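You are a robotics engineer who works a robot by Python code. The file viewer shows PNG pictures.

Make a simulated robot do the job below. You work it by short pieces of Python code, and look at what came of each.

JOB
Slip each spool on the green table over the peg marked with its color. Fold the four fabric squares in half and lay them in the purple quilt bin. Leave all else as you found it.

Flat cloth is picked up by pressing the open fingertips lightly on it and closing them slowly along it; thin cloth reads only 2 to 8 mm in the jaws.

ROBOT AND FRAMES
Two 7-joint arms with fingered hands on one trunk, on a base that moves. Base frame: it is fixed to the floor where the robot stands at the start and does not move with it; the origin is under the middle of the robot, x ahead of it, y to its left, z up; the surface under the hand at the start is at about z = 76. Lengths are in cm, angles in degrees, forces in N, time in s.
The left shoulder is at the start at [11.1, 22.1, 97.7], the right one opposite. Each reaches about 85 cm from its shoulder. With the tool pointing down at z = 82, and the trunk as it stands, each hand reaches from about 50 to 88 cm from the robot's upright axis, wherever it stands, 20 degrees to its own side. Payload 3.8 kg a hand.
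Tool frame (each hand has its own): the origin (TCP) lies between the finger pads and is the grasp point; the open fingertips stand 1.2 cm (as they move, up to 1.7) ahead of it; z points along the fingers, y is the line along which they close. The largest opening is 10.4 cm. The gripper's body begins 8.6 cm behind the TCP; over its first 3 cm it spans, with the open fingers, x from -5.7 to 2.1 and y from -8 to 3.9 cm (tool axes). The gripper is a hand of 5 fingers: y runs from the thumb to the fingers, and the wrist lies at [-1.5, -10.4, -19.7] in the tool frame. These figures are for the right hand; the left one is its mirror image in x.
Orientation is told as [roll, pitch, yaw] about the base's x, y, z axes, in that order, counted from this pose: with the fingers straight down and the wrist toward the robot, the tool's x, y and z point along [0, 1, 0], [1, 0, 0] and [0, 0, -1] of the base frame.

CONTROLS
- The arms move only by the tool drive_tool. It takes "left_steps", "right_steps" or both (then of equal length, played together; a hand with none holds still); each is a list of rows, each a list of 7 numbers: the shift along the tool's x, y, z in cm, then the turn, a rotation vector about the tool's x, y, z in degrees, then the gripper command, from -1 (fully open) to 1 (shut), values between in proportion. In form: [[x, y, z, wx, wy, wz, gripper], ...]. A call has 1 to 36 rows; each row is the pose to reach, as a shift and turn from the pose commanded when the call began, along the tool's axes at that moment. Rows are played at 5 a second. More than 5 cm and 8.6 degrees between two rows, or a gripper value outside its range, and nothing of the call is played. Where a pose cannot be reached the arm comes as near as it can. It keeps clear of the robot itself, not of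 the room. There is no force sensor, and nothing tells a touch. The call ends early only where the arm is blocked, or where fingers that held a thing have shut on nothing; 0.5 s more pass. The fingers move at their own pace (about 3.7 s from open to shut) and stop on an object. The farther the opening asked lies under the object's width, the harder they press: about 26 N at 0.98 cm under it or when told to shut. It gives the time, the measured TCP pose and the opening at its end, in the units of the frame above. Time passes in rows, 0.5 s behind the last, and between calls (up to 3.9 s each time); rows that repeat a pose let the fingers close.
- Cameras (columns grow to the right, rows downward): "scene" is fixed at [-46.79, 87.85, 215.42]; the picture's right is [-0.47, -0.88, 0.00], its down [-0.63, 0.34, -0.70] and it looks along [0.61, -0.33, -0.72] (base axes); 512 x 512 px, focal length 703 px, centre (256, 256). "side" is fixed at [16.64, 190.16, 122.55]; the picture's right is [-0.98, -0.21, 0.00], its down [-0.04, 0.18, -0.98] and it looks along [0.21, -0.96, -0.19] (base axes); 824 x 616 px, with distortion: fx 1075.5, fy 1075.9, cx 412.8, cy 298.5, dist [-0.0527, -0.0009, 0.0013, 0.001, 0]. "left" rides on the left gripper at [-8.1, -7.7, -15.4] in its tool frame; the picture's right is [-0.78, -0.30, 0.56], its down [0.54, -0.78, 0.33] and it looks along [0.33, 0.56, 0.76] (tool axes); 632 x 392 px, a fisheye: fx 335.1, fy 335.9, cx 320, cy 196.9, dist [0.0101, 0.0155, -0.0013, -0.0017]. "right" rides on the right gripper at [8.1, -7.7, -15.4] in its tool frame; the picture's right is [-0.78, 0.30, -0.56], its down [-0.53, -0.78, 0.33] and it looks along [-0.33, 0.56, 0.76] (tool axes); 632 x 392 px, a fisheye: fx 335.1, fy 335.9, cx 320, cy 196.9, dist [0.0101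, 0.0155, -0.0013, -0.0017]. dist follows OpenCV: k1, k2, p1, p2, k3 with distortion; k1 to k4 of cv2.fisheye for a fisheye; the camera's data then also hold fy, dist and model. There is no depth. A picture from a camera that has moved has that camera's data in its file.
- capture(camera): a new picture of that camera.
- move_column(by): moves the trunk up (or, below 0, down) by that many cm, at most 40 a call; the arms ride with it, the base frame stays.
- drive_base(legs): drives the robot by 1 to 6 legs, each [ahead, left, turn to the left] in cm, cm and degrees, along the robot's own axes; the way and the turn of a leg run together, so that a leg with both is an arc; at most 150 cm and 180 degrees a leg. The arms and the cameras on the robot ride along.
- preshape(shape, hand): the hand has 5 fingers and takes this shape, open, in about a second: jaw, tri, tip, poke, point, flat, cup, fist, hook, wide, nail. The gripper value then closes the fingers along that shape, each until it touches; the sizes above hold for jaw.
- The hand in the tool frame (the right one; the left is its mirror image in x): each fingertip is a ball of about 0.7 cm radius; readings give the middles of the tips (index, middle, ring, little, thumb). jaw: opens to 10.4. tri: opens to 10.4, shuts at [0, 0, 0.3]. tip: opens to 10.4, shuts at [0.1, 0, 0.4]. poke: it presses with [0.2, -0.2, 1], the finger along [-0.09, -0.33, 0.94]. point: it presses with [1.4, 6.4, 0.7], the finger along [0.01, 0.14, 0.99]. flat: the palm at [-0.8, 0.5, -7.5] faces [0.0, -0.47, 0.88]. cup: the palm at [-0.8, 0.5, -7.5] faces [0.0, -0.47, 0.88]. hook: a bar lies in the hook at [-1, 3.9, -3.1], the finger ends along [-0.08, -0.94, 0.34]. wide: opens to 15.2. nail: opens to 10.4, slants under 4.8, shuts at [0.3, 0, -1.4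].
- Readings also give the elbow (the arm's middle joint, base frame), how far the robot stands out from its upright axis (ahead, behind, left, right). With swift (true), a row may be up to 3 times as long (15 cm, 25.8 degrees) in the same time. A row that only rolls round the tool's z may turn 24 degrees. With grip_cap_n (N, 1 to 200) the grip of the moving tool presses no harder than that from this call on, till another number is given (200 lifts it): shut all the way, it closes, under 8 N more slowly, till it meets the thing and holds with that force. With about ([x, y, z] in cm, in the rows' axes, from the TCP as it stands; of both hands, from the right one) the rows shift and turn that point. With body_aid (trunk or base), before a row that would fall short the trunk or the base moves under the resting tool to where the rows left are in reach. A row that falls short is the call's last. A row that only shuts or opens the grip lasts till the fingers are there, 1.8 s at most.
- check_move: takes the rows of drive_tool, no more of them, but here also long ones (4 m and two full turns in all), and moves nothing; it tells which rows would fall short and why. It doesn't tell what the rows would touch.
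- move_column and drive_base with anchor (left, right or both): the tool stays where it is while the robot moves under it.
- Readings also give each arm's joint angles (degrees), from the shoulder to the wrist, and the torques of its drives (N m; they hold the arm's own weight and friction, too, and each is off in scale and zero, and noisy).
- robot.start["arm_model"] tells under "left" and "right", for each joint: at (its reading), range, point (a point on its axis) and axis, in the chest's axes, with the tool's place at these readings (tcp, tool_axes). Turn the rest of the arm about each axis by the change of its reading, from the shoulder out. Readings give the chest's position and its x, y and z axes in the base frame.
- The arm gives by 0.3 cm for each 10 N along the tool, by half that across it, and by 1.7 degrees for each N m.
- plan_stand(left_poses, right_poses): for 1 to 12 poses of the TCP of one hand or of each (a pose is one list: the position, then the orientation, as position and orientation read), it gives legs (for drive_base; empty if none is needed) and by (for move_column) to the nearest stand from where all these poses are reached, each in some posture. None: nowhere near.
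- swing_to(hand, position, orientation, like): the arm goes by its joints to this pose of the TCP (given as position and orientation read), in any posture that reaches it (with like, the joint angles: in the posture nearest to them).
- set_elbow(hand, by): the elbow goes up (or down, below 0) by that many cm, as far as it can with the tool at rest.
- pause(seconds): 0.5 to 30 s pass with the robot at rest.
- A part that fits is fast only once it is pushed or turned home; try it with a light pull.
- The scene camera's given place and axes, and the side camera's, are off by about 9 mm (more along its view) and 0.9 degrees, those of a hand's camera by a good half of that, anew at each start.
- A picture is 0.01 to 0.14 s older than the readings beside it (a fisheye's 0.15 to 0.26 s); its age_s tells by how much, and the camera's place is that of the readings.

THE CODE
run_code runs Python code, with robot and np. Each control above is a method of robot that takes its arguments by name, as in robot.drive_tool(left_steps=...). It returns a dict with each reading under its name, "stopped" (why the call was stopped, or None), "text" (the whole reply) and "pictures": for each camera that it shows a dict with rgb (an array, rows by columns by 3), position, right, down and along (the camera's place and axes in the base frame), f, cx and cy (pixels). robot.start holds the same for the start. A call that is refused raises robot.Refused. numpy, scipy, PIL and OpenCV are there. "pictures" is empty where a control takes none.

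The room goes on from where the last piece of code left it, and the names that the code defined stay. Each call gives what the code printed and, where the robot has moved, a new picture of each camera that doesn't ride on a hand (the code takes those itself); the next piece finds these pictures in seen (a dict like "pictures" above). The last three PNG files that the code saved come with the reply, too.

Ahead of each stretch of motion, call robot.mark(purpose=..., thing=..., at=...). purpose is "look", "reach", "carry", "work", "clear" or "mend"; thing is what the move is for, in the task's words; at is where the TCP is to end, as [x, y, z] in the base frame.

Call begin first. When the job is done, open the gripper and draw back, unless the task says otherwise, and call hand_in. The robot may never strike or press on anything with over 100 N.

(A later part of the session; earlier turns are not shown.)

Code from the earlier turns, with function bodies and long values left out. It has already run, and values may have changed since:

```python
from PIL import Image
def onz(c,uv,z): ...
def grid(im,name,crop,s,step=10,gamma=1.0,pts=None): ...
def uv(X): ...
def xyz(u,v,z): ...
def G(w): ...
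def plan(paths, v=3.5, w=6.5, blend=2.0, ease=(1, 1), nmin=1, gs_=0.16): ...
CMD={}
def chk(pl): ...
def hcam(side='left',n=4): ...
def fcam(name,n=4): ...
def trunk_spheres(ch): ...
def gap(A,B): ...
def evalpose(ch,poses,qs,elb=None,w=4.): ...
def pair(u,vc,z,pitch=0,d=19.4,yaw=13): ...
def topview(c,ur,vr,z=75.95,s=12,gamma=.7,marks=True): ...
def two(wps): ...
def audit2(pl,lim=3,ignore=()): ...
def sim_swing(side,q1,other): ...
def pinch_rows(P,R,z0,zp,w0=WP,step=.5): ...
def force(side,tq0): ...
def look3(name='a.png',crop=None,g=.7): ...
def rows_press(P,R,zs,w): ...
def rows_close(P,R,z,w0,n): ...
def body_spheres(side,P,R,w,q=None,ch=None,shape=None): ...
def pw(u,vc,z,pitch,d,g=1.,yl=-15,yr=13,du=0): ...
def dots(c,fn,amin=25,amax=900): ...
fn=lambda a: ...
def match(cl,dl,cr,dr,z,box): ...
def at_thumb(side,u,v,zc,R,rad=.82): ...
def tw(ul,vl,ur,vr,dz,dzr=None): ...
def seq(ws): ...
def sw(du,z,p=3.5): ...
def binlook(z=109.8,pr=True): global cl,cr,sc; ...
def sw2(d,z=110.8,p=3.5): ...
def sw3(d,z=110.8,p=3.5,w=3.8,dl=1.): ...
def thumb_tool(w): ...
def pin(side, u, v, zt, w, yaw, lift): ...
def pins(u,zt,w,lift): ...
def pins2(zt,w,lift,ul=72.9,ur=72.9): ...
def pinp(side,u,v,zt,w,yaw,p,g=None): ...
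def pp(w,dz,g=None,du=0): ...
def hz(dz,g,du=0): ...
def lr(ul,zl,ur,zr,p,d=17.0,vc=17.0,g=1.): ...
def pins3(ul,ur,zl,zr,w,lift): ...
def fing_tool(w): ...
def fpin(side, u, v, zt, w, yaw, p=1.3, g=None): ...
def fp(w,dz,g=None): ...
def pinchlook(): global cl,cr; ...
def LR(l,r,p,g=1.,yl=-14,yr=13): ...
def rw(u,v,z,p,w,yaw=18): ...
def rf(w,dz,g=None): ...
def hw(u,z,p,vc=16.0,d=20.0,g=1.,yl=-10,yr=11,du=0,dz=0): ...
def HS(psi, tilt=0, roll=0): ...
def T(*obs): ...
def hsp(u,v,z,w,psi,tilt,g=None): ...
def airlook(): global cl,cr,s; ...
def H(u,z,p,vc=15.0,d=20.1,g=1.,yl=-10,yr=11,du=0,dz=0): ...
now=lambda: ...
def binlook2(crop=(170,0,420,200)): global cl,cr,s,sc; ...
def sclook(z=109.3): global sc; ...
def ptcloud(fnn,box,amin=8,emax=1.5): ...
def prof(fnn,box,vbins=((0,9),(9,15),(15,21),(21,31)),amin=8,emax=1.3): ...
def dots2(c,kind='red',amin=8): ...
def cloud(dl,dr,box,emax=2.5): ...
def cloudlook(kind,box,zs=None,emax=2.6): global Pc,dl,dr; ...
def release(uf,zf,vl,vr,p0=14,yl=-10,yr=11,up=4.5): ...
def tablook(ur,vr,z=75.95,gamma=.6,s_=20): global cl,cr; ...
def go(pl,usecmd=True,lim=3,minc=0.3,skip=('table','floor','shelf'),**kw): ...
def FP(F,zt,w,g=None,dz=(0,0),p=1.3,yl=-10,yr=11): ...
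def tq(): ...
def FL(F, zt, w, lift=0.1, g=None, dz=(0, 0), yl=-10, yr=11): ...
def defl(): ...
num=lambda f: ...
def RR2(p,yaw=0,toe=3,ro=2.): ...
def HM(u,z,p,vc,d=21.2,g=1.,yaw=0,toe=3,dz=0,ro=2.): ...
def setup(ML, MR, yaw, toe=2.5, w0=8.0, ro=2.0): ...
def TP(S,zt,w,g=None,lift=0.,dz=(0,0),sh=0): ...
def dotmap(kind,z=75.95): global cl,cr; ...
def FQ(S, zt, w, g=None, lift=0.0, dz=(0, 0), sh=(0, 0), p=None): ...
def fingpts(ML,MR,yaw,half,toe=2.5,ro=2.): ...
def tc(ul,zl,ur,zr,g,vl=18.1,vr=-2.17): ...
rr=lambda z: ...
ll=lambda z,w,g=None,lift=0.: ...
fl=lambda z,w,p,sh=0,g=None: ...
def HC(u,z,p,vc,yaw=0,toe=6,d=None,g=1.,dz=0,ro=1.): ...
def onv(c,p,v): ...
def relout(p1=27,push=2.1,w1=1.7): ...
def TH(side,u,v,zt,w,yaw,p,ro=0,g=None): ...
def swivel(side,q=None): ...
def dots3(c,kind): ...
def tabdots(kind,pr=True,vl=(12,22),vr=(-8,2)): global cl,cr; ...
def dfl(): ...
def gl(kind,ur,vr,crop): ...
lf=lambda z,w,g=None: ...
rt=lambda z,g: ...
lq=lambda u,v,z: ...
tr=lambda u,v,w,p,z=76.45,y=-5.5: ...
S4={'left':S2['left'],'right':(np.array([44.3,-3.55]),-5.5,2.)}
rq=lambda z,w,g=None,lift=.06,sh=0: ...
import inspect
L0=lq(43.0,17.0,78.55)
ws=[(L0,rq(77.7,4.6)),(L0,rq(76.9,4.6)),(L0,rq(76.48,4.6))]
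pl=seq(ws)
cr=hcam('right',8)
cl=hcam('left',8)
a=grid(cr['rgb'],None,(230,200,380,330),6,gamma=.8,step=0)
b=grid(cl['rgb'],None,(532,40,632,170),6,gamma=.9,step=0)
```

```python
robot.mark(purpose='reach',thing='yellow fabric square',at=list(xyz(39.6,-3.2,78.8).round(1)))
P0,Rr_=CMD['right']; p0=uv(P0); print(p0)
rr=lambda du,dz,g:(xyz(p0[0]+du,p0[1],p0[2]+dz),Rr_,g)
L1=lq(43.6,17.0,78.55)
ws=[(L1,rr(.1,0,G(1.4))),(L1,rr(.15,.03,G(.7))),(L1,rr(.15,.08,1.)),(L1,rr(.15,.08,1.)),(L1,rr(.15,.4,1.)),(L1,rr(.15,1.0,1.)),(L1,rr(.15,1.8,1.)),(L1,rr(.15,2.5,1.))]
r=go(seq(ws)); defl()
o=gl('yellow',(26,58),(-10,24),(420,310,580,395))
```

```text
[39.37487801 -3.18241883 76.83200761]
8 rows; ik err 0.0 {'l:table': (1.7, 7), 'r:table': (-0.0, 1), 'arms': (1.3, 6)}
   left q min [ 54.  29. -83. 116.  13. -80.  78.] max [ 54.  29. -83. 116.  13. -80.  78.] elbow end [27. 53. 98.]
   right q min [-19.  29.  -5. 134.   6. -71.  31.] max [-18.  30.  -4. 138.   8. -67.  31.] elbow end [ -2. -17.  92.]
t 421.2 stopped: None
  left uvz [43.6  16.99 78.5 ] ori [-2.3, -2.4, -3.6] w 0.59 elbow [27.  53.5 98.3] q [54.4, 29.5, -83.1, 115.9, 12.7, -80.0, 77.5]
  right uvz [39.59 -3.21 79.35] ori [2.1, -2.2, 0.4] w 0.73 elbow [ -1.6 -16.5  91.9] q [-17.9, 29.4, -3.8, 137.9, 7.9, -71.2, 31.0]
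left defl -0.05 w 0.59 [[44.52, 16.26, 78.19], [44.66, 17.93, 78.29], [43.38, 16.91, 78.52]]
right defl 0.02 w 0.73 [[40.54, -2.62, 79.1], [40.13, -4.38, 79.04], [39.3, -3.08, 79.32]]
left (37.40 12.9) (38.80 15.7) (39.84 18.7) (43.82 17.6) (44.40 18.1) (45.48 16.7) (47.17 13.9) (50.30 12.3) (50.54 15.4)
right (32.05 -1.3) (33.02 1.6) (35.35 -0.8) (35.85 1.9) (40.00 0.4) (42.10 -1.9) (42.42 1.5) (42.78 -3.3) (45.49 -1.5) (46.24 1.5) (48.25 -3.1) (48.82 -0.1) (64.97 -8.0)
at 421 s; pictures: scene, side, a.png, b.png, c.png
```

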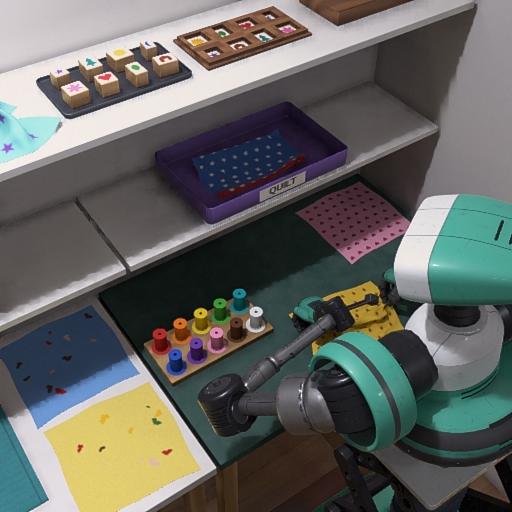

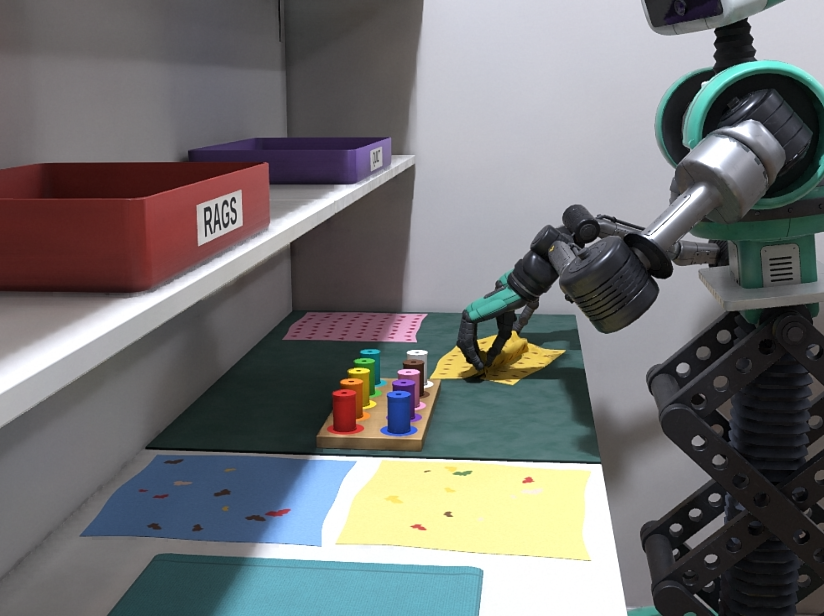

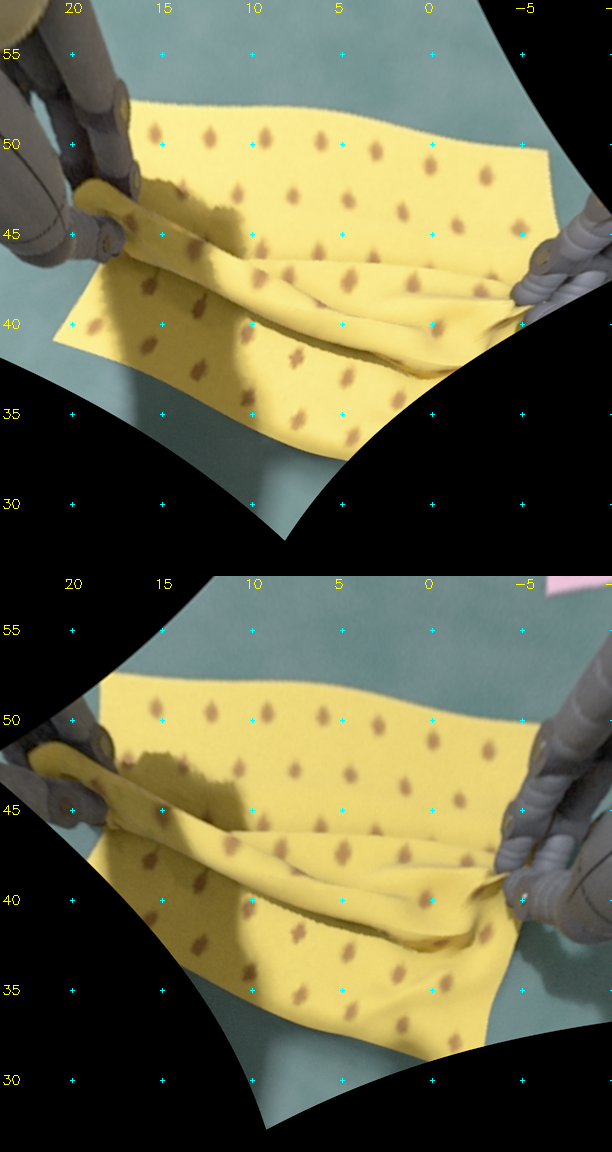

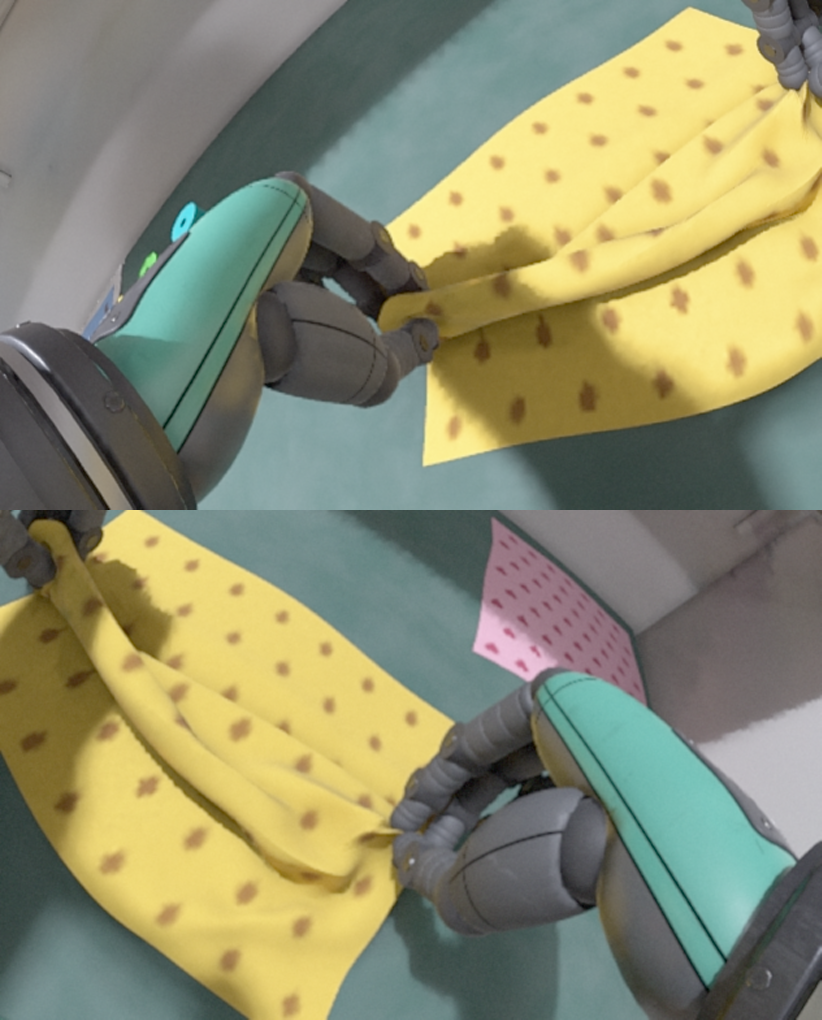

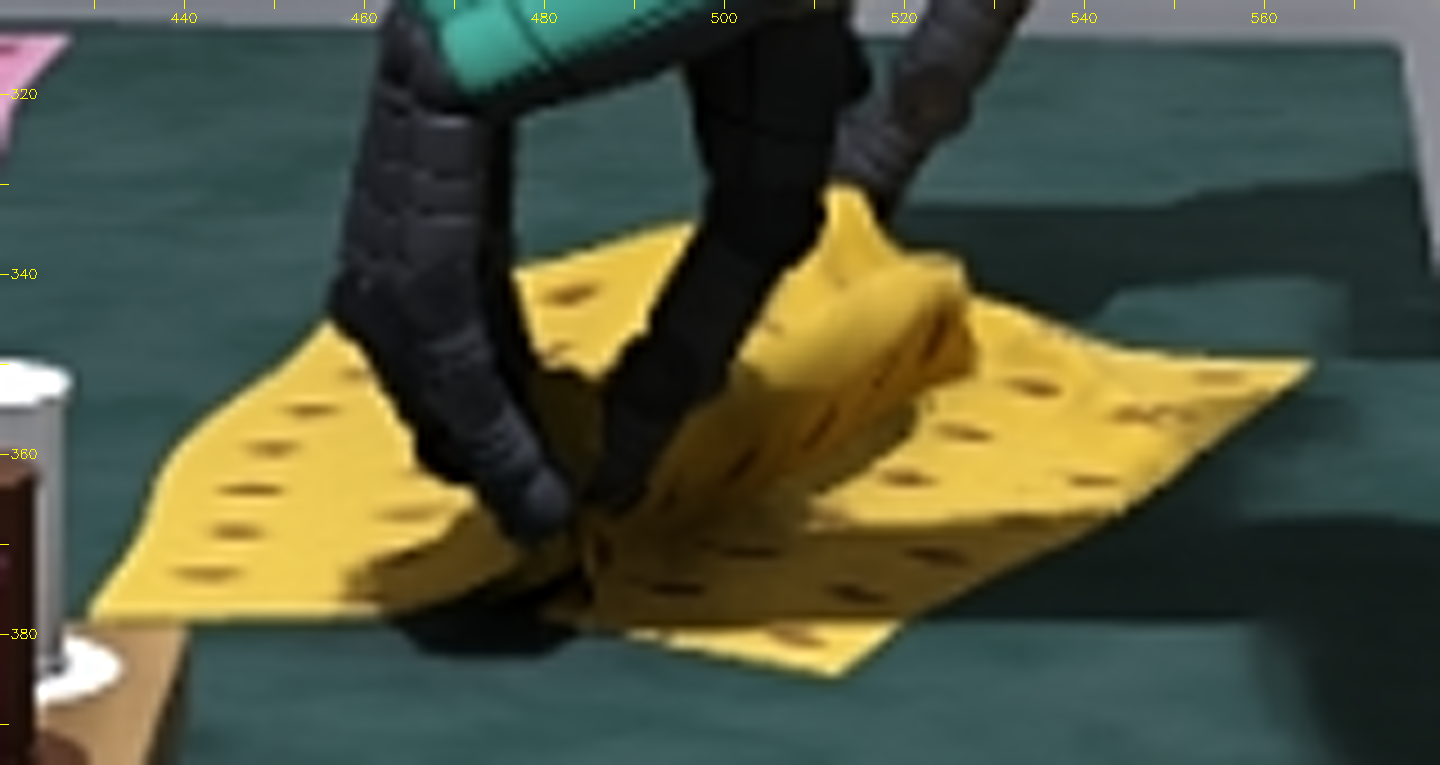

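```python
D=20.5
wps=[now(),HC(42,83,4,7.3,yaw=-9.5,toe=3,dz=-1.3,ro=2),HC(45,90,10,10,yaw=-6,toe=4,dz=-1.7),HC(50.5,98,19,13.5,yaw=-2,toe=5.5,dz=-1.8),HC(53.8,105,25,15.5,dz=-1.8),HC(54.0,112,28,15.5,dz=-1.8)]
pl=plan(two(wps),v=[1.1,1.8,2.3,2.5,2.5],w=4,blend=2.5)
robot.mark(purpose='carry',thing='yellow fabric square',at=list(xyz(54,15.5,112).round(1)))
r=go(pl)
s,cl,cr=look3('a.png')
```

```text
21 rows; ik err 0.7 {'l:table': (2.1, 0), 'arms': (1.3, 0)}
   left q min [ 55.  30. -83. 116.  13. -89.  65.] max [ 80.  44. -59. 130.  29. -81.  77.] elbow end [ 30.  59. 111.]
   right q min [-17.  19. -16. 132.   8. -99.  23.] max [ 47.  29.  -4. 143.  17. -72.  32.] elbow end [ 26. -11.  97.]
t 425.8 stopped: None
  left uvz [ 54.07  25.73 111.07] ori [-0.9, -27.8, -0.1] w 0.59 elbow [ 30.   59.2 110.7] q [79.7, 41.7, -58.9, 128.7, 29.7, -89.1, 64.8]
  right uvz [ 54.05   5.19 112.8 ] ori [0.8, -27.9, 12.1] w 0.15 elbow [ 26.3 -11.5  96.7] q [46.5, 19.5, -15.2, 131.8, 16.6, -98.9, 23.3]
at 426 s; pictures: scene, side, a.png
```

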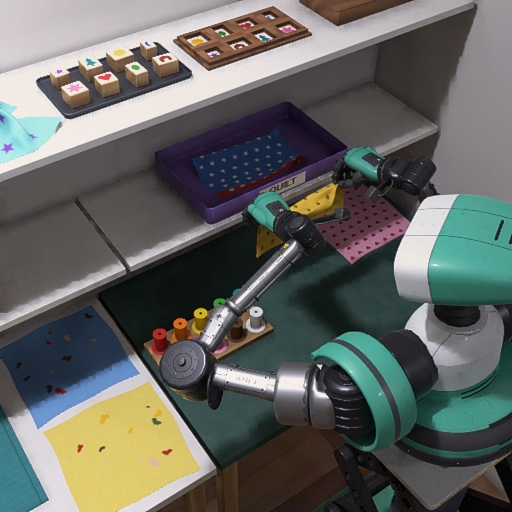

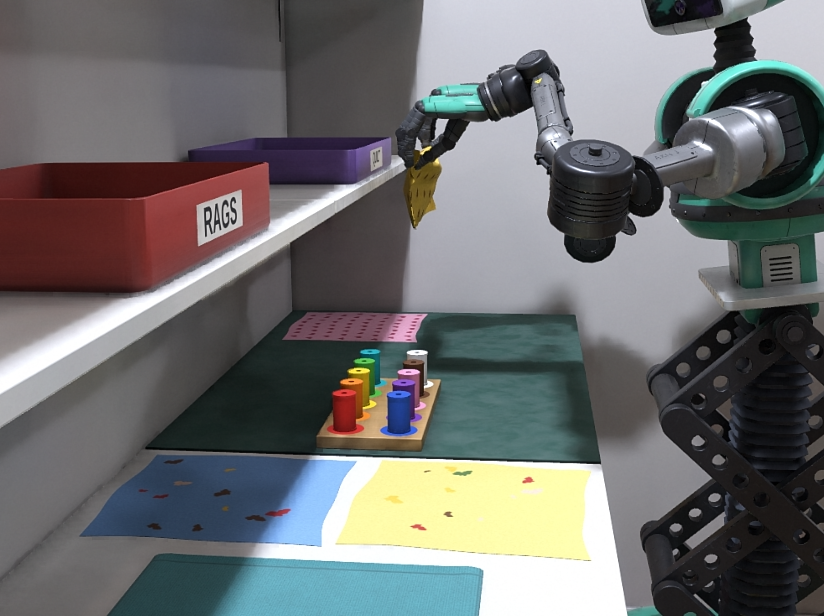

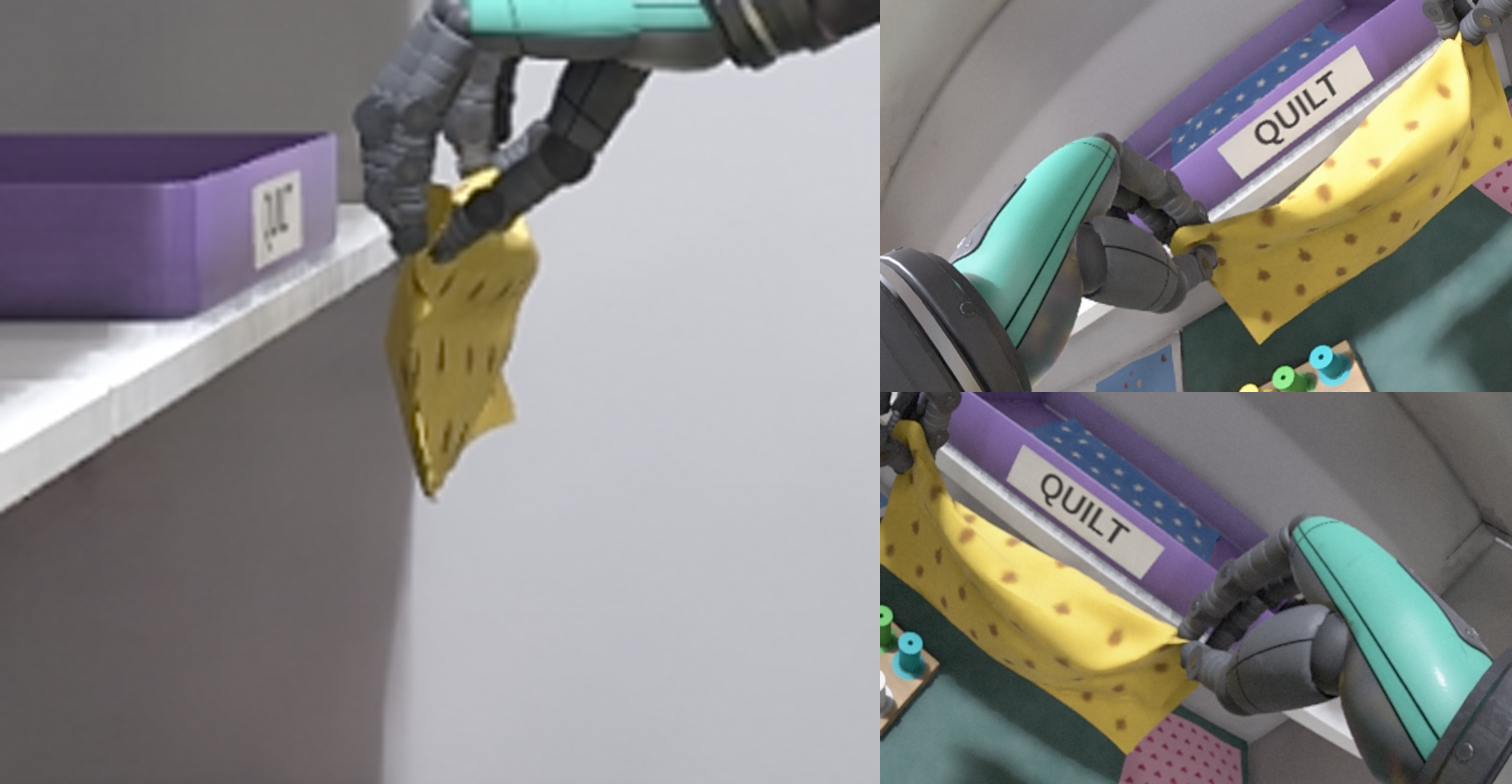

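```python
cr=hcam('right',8); cl=hcam('left',8); s=fcam('side',8); sc=fcam('scene',8)
a=grid(cr['rgb'],None,(170,180,380,370),4,gamma=.8,step=0)
b=grid(cl['rgb'],None,(462,0,632,190),4,gamma=.9,step=0)
Image.fromarray(np.hstack([a,b])).save('a.png')
a=grid(s['rgb'],None,(385,130,465,240),8,gamma=.7,step=10)
b=grid(sc['rgb'],None,(245,160,355,270),8,gamma=.8,step=10)
Image.fromarray(np.hstack([a,b])).save('b.png')
cloudlook('yellow',((45,62),(0,32),(95,118))) if False else None
defl()
```

```text
left defl -0.03 w 0.59 [[55.06, 25.06, 111.22], [55.05, 26.75, 111.28], [53.86, 25.64, 110.99]]
right defl -0.1 w 0.15 [[54.83, 6.06, 112.85], [54.92, 4.18, 112.76], [53.7, 5.23, 112.51]]
at 426 s; pictures: a.png, b.png
```

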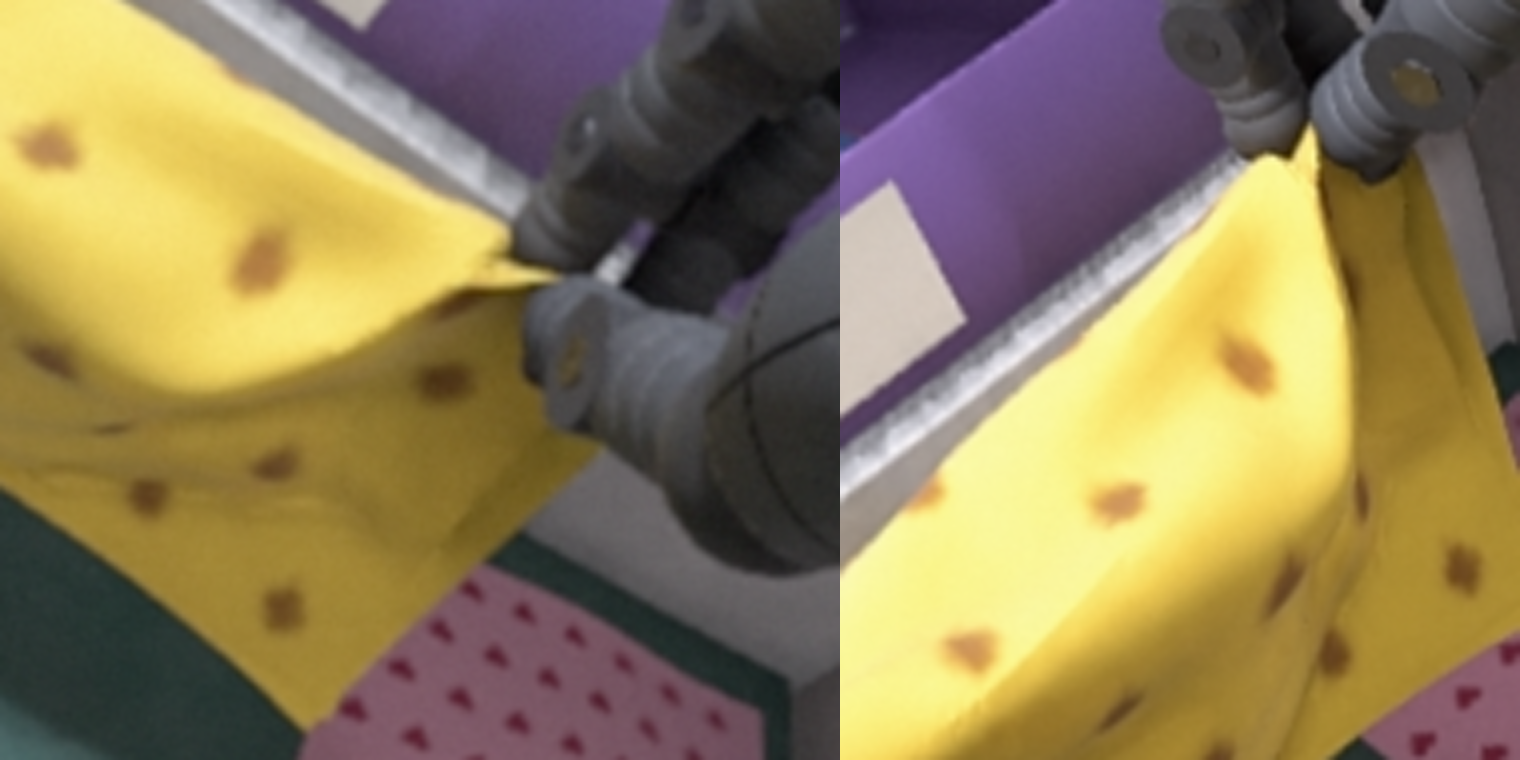

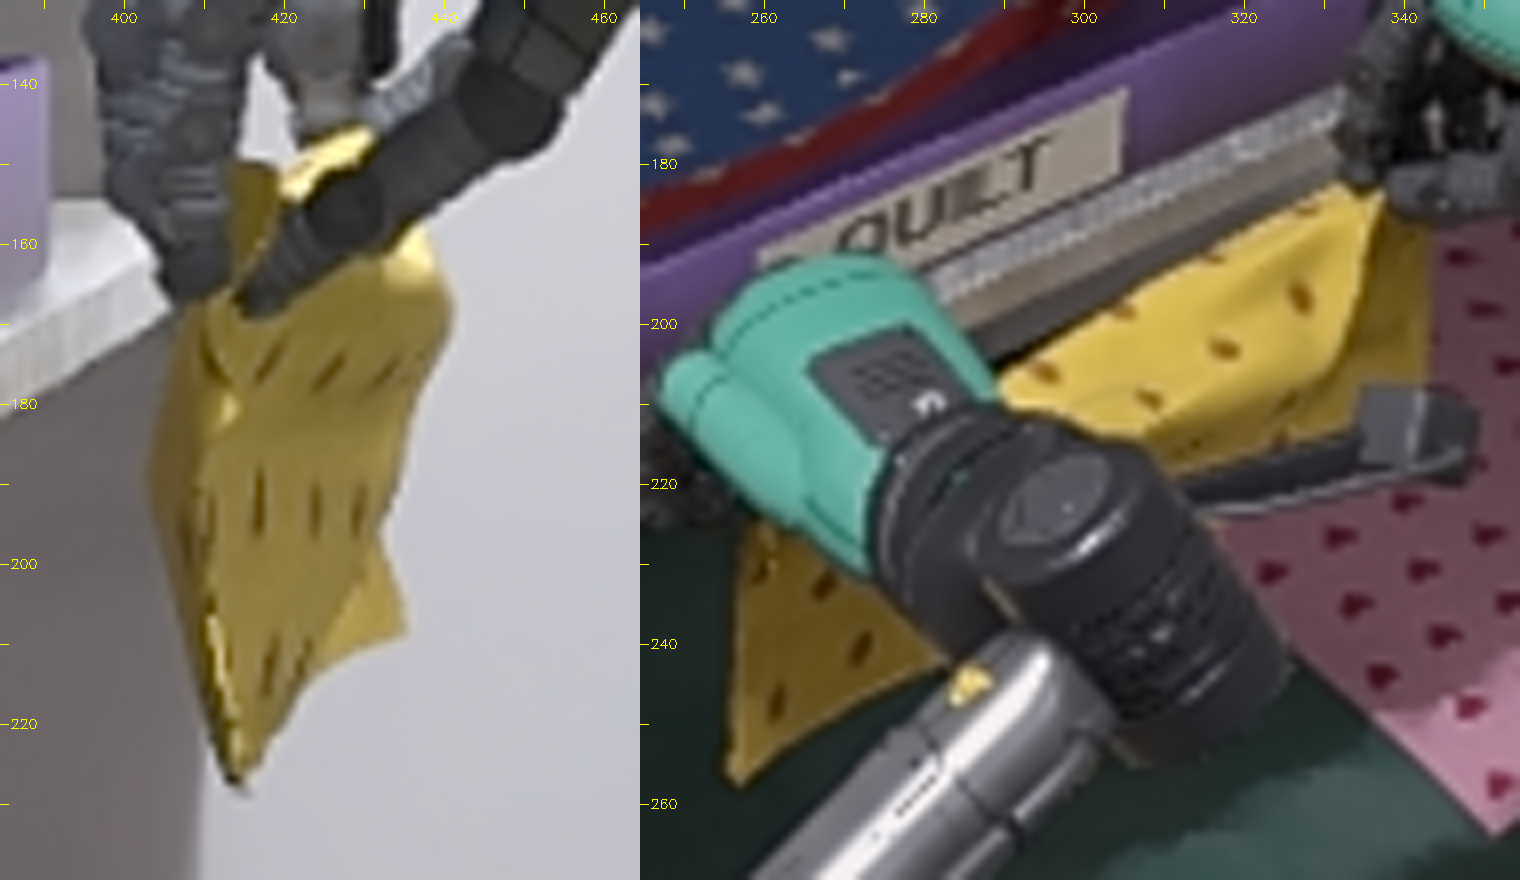

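```python
print(onv(s,[[413.5,228]],28.0).round(1),onv(s,[[435,208.5]],3.0).round(1))
cloudlook('yellow',(45,62,0,32,95,118))
D=20.2
dzc=-1.8
wps=[now(),HC(54.0,120,36,15.5,dz=dzc),HC(56.3,126.6,44,15.5,dz=dzc),HC(63.3,126.8,44,15.5,dz=dzc),HC(65.6,123,39,15.5,dz=dzc),HC(68,121,36,15.5,dz=dzc),HC(71.5,117.8,30,15.5,dz=-1.5)]
pl=plan(two(wps),v=[2.4,2.4,2.0,1.4,1.2,1.2],w=4,blend=2.0)
w_=audit2(pl,3); print(chk(pl))
wps2=wps+[HC(75.2,114.9,24,15.5,dz=-1.0),HC(78.5,111.8,19,15.5,dz=-.3)]
pl2=plan(two(wps2),v=3,w=6,blend=2.0); w_=audit2(pl2,3); print(chk(pl2))
```

```text
[[ 54.4  28.  101.7]] [[ 53.5   3.  101.8]]
(60.0 5.0 100.1) (50.7 22.8 101.5) (54.1 16.8 102.6) (55.2 7.7 102.9) (54.4 20.0 102.9) (54.4 4.7 103.0) (54.5 26.1 103.1) (54.8 23.0 103.2) (60.4 27.8 105.2) (52.8 12.2 105.4) (53.2 15.2 105.4) (53.7 18.3 105.8) (54.8 6.5 105.8) (54.4 21.3 106.2) (54.9 24.2 106.3) (58.1 22.1 107.5) (56.3 30.7 107.9) (50.6 22.1 108.1) (52.0 10.5 108.2) (61.4 7.3 109.4) (54.6 5.6 109.6) (54.8 26.4 110.0) (49.5 18.6 110.1) (49.0 16.5 110.2) (48.5 14.4 110.3) (48.1 19.7 110.4) (53.7 8.9 110.4) (49.9 10.6 110.7) (52.3 18.3 111.1) (61.8 14.3 111.2) (61.7 18.5 111.3) (61.7 16.5 111.3) (61.7 15.2 111.4) (61.8 12.6 111.6) (53.5 5.2 111.7) (52.7 21.3 111.7) (51.7 25.0 112.1) (48.4 20.6 112.1) (47.6 18.8 112.3) (49.0 8.1 112.3) (47.8 13.4 112.4) (45.6 14.5 112.4) (58.8 15.7 112.7) (51.8 4.5 112.8) (58.1 13.7 113.1) (57.7 17.1 113.2) (51.3 24.4 113.4) (51.0 4.9 113.4) (45.9 17.4 113.5) (46.8 13.0 113.6) (52.4 5.6 113.7) (46.5 16.1 113.9) (56.7 14.2 113.9) (53.6 6.1 113.9) (50.3 23.3 114.1) (50.2 5.3 114.1) (46.0 14.6 114.2) (51.6 6.0 114.5) (49.1 7.5 114.5) (49.1 9.5 114.5) (50.7 7.3 114.5) (48.6 7.7 114.9) (45.4 14.2 115.0) (48.1 7.9 115.4) (51.4 17.8 115.6) (51.4 18.9 115.7) (47.1 11.4 115.8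) (50.5 17.2 116.1) (50.2 18.0 116.3) (45.5 14.7 116.3) (50.0 16.9 116.3) (49.4 17.5 116.7) (49.1 16.4 116.9) (45.9 15.6 117.5) (49.5 12.7 117.7) (48.8 13.1 118.0) 21 rows; ik err 0.0 {}
   left q min [ 81.  27. -59.  87.  25. -91.  48.] max [ 91.  42. -54. 129.  32. -69.  65.] elbow end [ 34.  52. 114.]
   right q min [  48.   12.  -19.   89.   15. -100.   15.] max [ 70.  19. -15. 132.  17. -79.  23.] elbow end [ 33.  -8. 106.]
every row is in reach
16 rows; ik err 0.0 {'l:shelf': (1.7, 15), 'l:binfloor': (1.4, 15), 'r:shelf': (2.0, 15), 'r:binfloor': (1.7, 15), 'arms': (2.4, 15)}
   left q min [ 81.  13. -61.  54.  25. -91.  33.] max [ 94.  42. -54. 129.  41. -62.  65.] elbow end [ 36.  46. 116.]
   right q min [  48.    7.  -21.   58.   15. -100.   10.] max [ 79.  19. -15. 132.  19. -70.  23.] elbow end [ 35.  -5. 110.]
every row is in reach
at 426 s; pictures: scene, side, a.png
```

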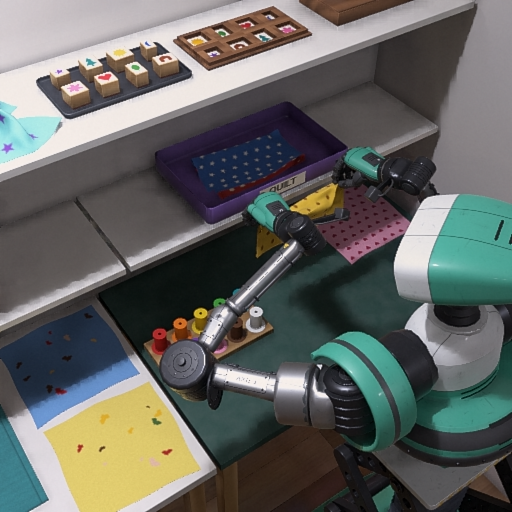

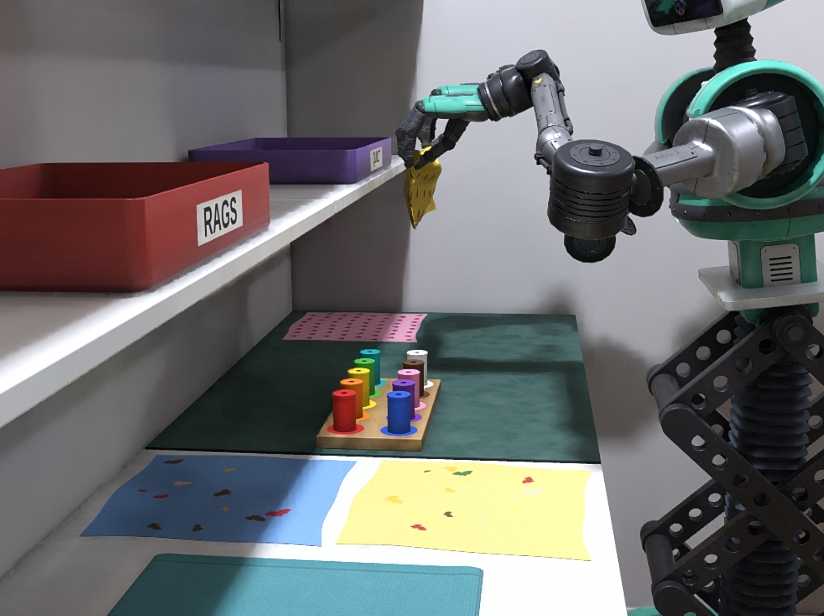

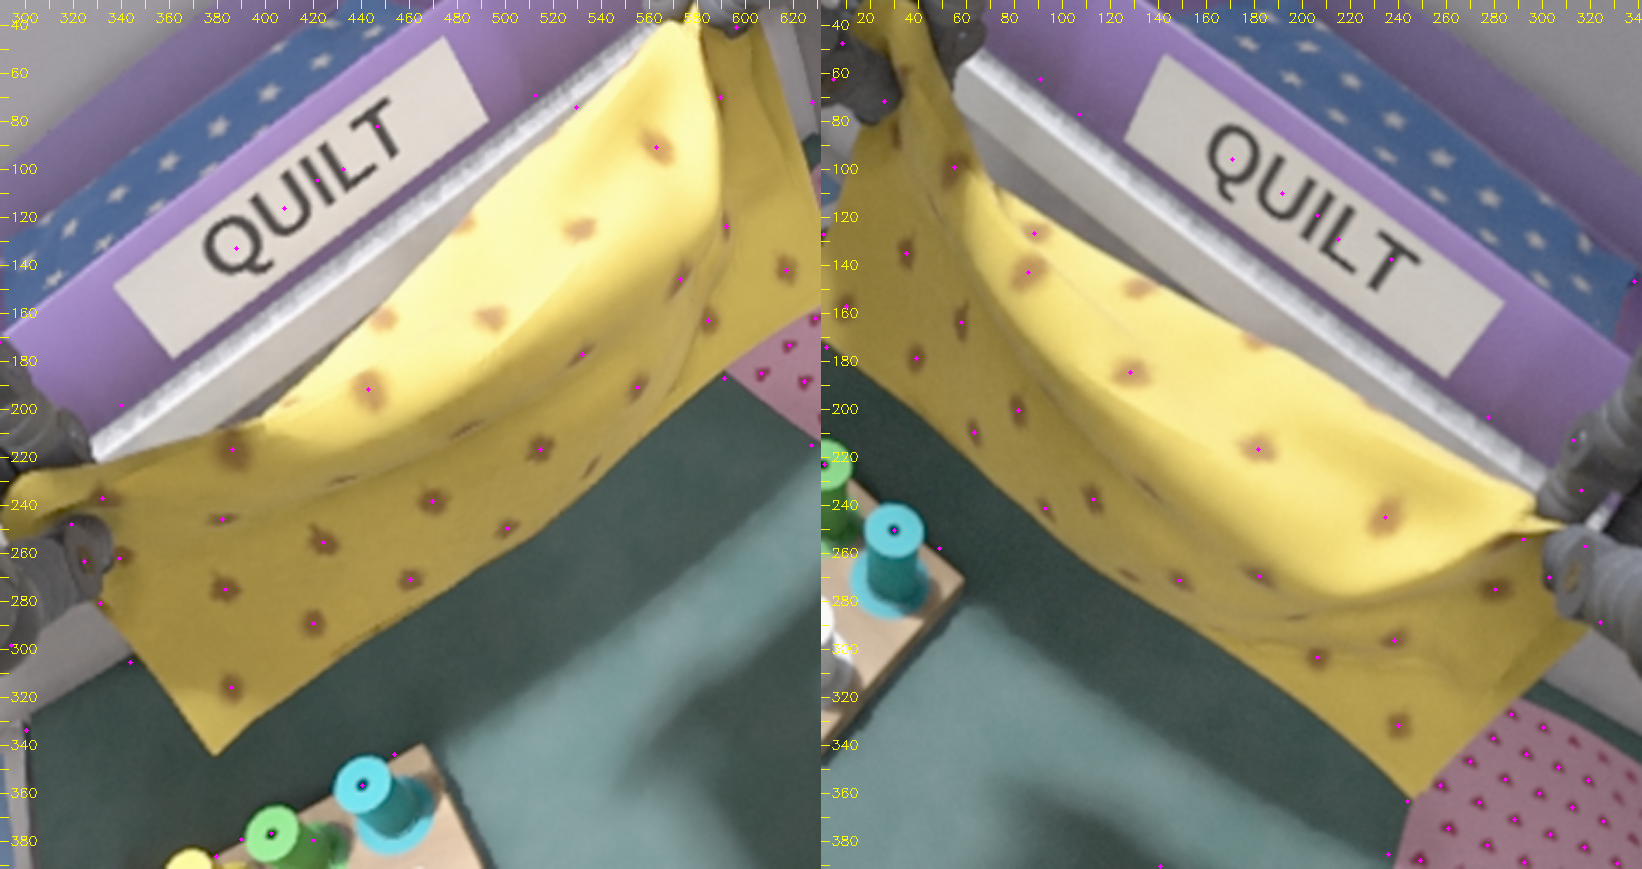

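```python
def HD(u,z,p,vc=15.5,du=0.,dz=0.,d=None,g=1.,toe=6,ro=1.):
    d=d or D; dv=np.sqrt(d*d-du*du); Rl,Rr=RR2(p,0,toe,ro)
    return ((xyz(u+du/2,vc+dv/2,z+dz/2),Rl,g),(xyz(u-du/2,vc-dv/2,z-dz/2),Rr,g))
wps=[now(),HD(54.0,119.6,35,dz=-1.8),HD(56.3,126.0,42,dz=-1.8),HD(63.3,126.2,42,dz=-1.8),HD(65.6,122.4,37,dz=-1.8),HD(67.8,120.3,34,du=-.2,dz=-1.8),HD(71.2,117.4,29,du=-.8,dz=-1.5)]
pl=plan(two(wps),v=[2.3,2.3,1.9,1.3,1.1,1.1],w=4,blend=2.0)
robot.mark(purpose='carry',thing='yellow fabric square',at=list(xyz(71.2,15.5,117.4).round(1)))
r=go(pl)
binlook2((200,40))
```

```text
22 rows; ik err 0.0 {}
   left q min [ 81.  27. -59.  88.  27. -91.  48.] max [ 91.  42. -54. 129.  33. -71.  65.] elbow end [ 34.  53. 114.]
   right q min [  48.   12.  -19.   88.   15. -101.   15.] max [ 70.  19. -15. 132.  17. -79.  23.] elbow end [ 33.  -8. 106.]
t 430.6 stopped: None
  left uvz [ 70.9   25.58 116.59] ori [-0.8, -29.1, -0.2] w 0.59 elbow [ 34.2  52.6 114.3] q [89.4, 26.9, -59.0, 87.9, 32.8, -70.5, 47.7]
  right uvz [ 71.7    5.35 118.07] ori [1.1, -29.3, 11.8] w 0.15 elbow [ 33.4  -7.6 105.6] q [69.6, 11.9, -18.7, 88.0, 16.6, -78.8, 15.0]
at 431 s; pictures: scene, side, a.png, b.png
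```

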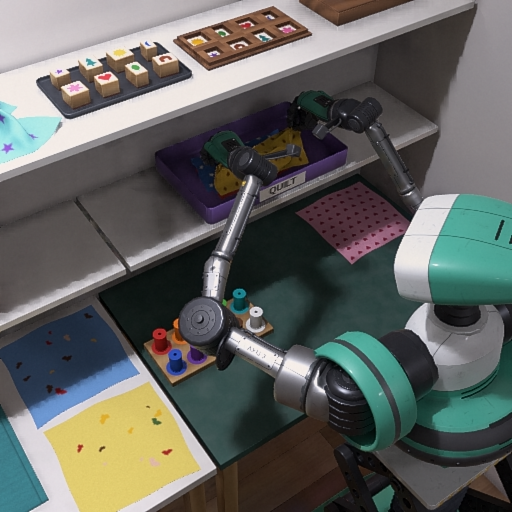

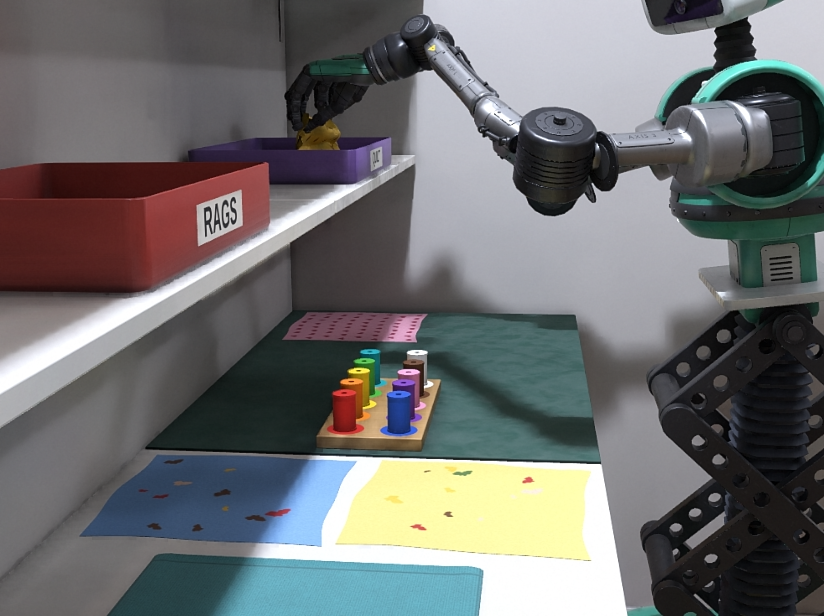

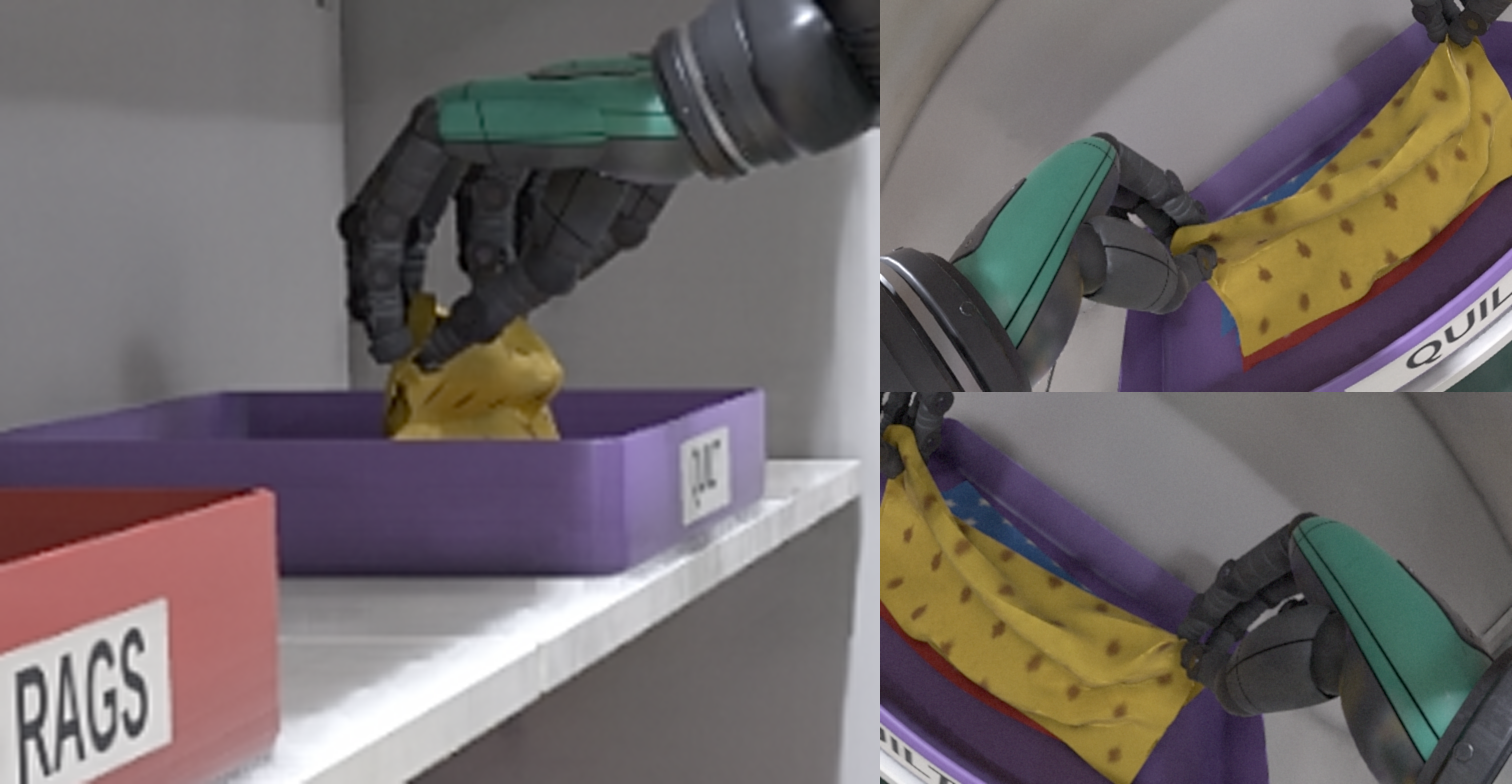

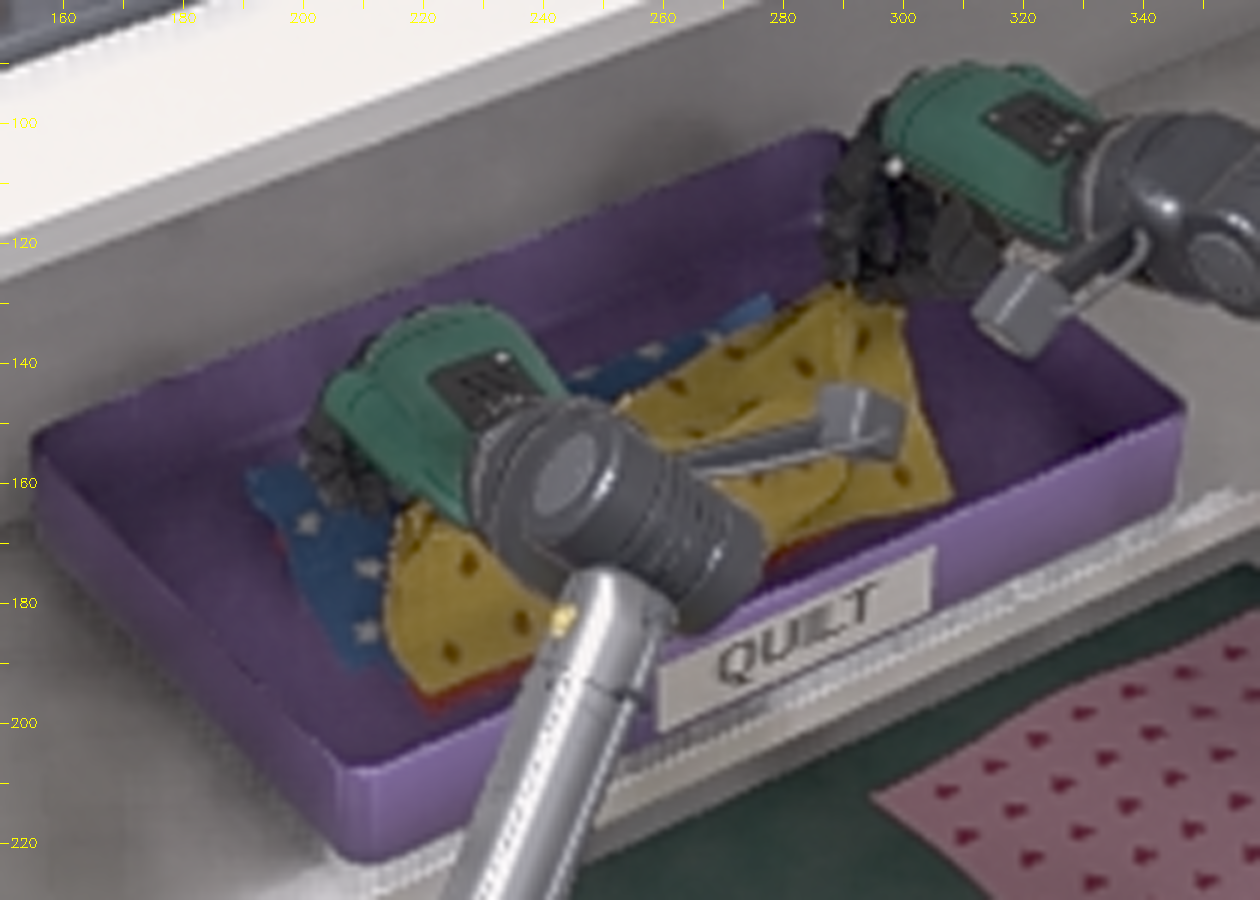

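```python
print(uv(onz(sc,np.array([[221,195.5],[308,162.5],[270,173]]),109.9)).round(1))
Image.fromarray(np.vstack([topview(c,(60,88),(-4,36),z=110.0,s=18,gamma=.55) for c in (cl,cr)])).save('a.png')
```

```text
[[ 68.3  28.1 109.9]
 [ 66.8   4.1 109.9]
 [ 68.6  14.1 109.9]]
at 431 s; pictures: a.png
```

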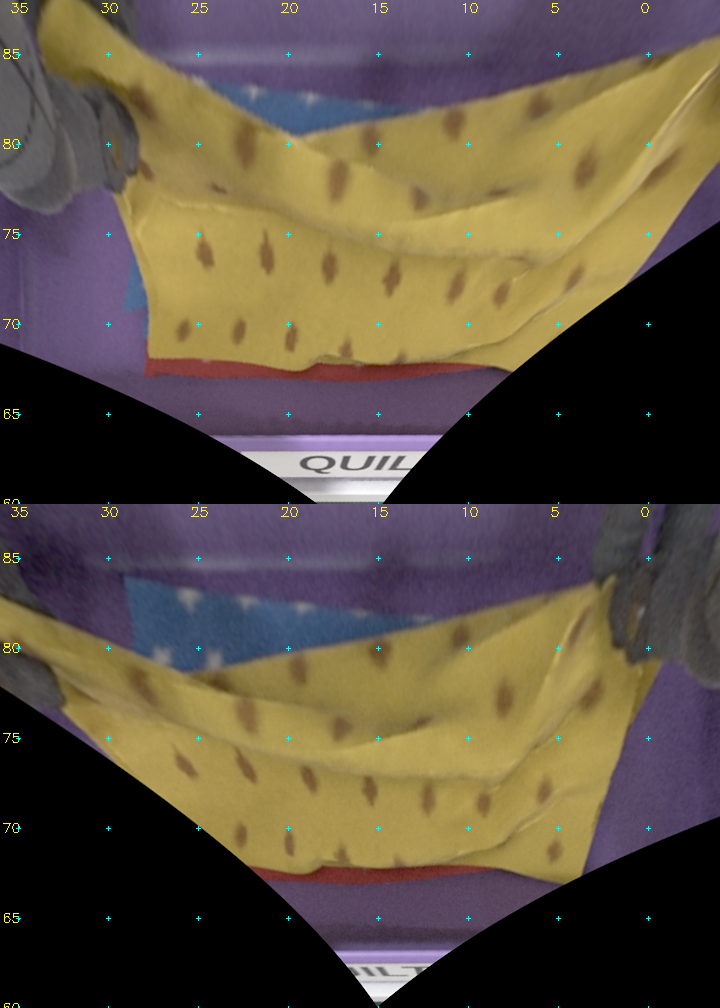

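```python
wps=[now(),HD(74.0,117.5,27,du=-1.0,dz=-1.5),HD(76.6,116.4,25,du=-1.2,dz=-1.3)]
pl=plan(two(wps),v=1.1,w=4,blend=1.5)
robot.mark(purpose='carry',thing='yellow fabric square',at=list(xyz(79.5,15.5,111.8).round(1)))
r=go(pl)
binlook2((200,40))
Image.fromarray(np.vstack([topview(c,(60,88),(-4,36),z=110.0,s=18,gamma=.55) for c in (cl,cr)])).save('c.png')
```

```text
7 rows; ik err 0.0 {'arms': (2.9, 6)}
   left q min [ 90.  19. -59.  68.  33. -70.  39.] max [ 93.  26. -59.  86.  37. -65.  47.] elbow end [ 35.  49. 116.]
   right q min [ 71.   8. -20.  66.  17. -79.  11.] max [ 79.  11. -19.  86.  18. -72.  15.] elbow end [ 35.  -6. 110.]
t 432.7 stopped: None
  left uvz [ 76.05  25.55 115.7 ] ori [-0.8, -25.1, -0.2] w 0.59 elbow [ 35.5  48.5 115.8] q [92.8, 18.7, -59.2, 68.5, 36.8, -65.0, 39.2]
  right uvz [ 77.28   5.35 117.04] ori [1.0, -25.2, 11.9] w 0.15 elbow [ 34.9  -7.7 110.8] q [80.9, 12.6, -27.3, 66.6, 23.7, -70.3, 15.4]
at 433 s; pictures: scene, side, a.png, b.png, c.png
```

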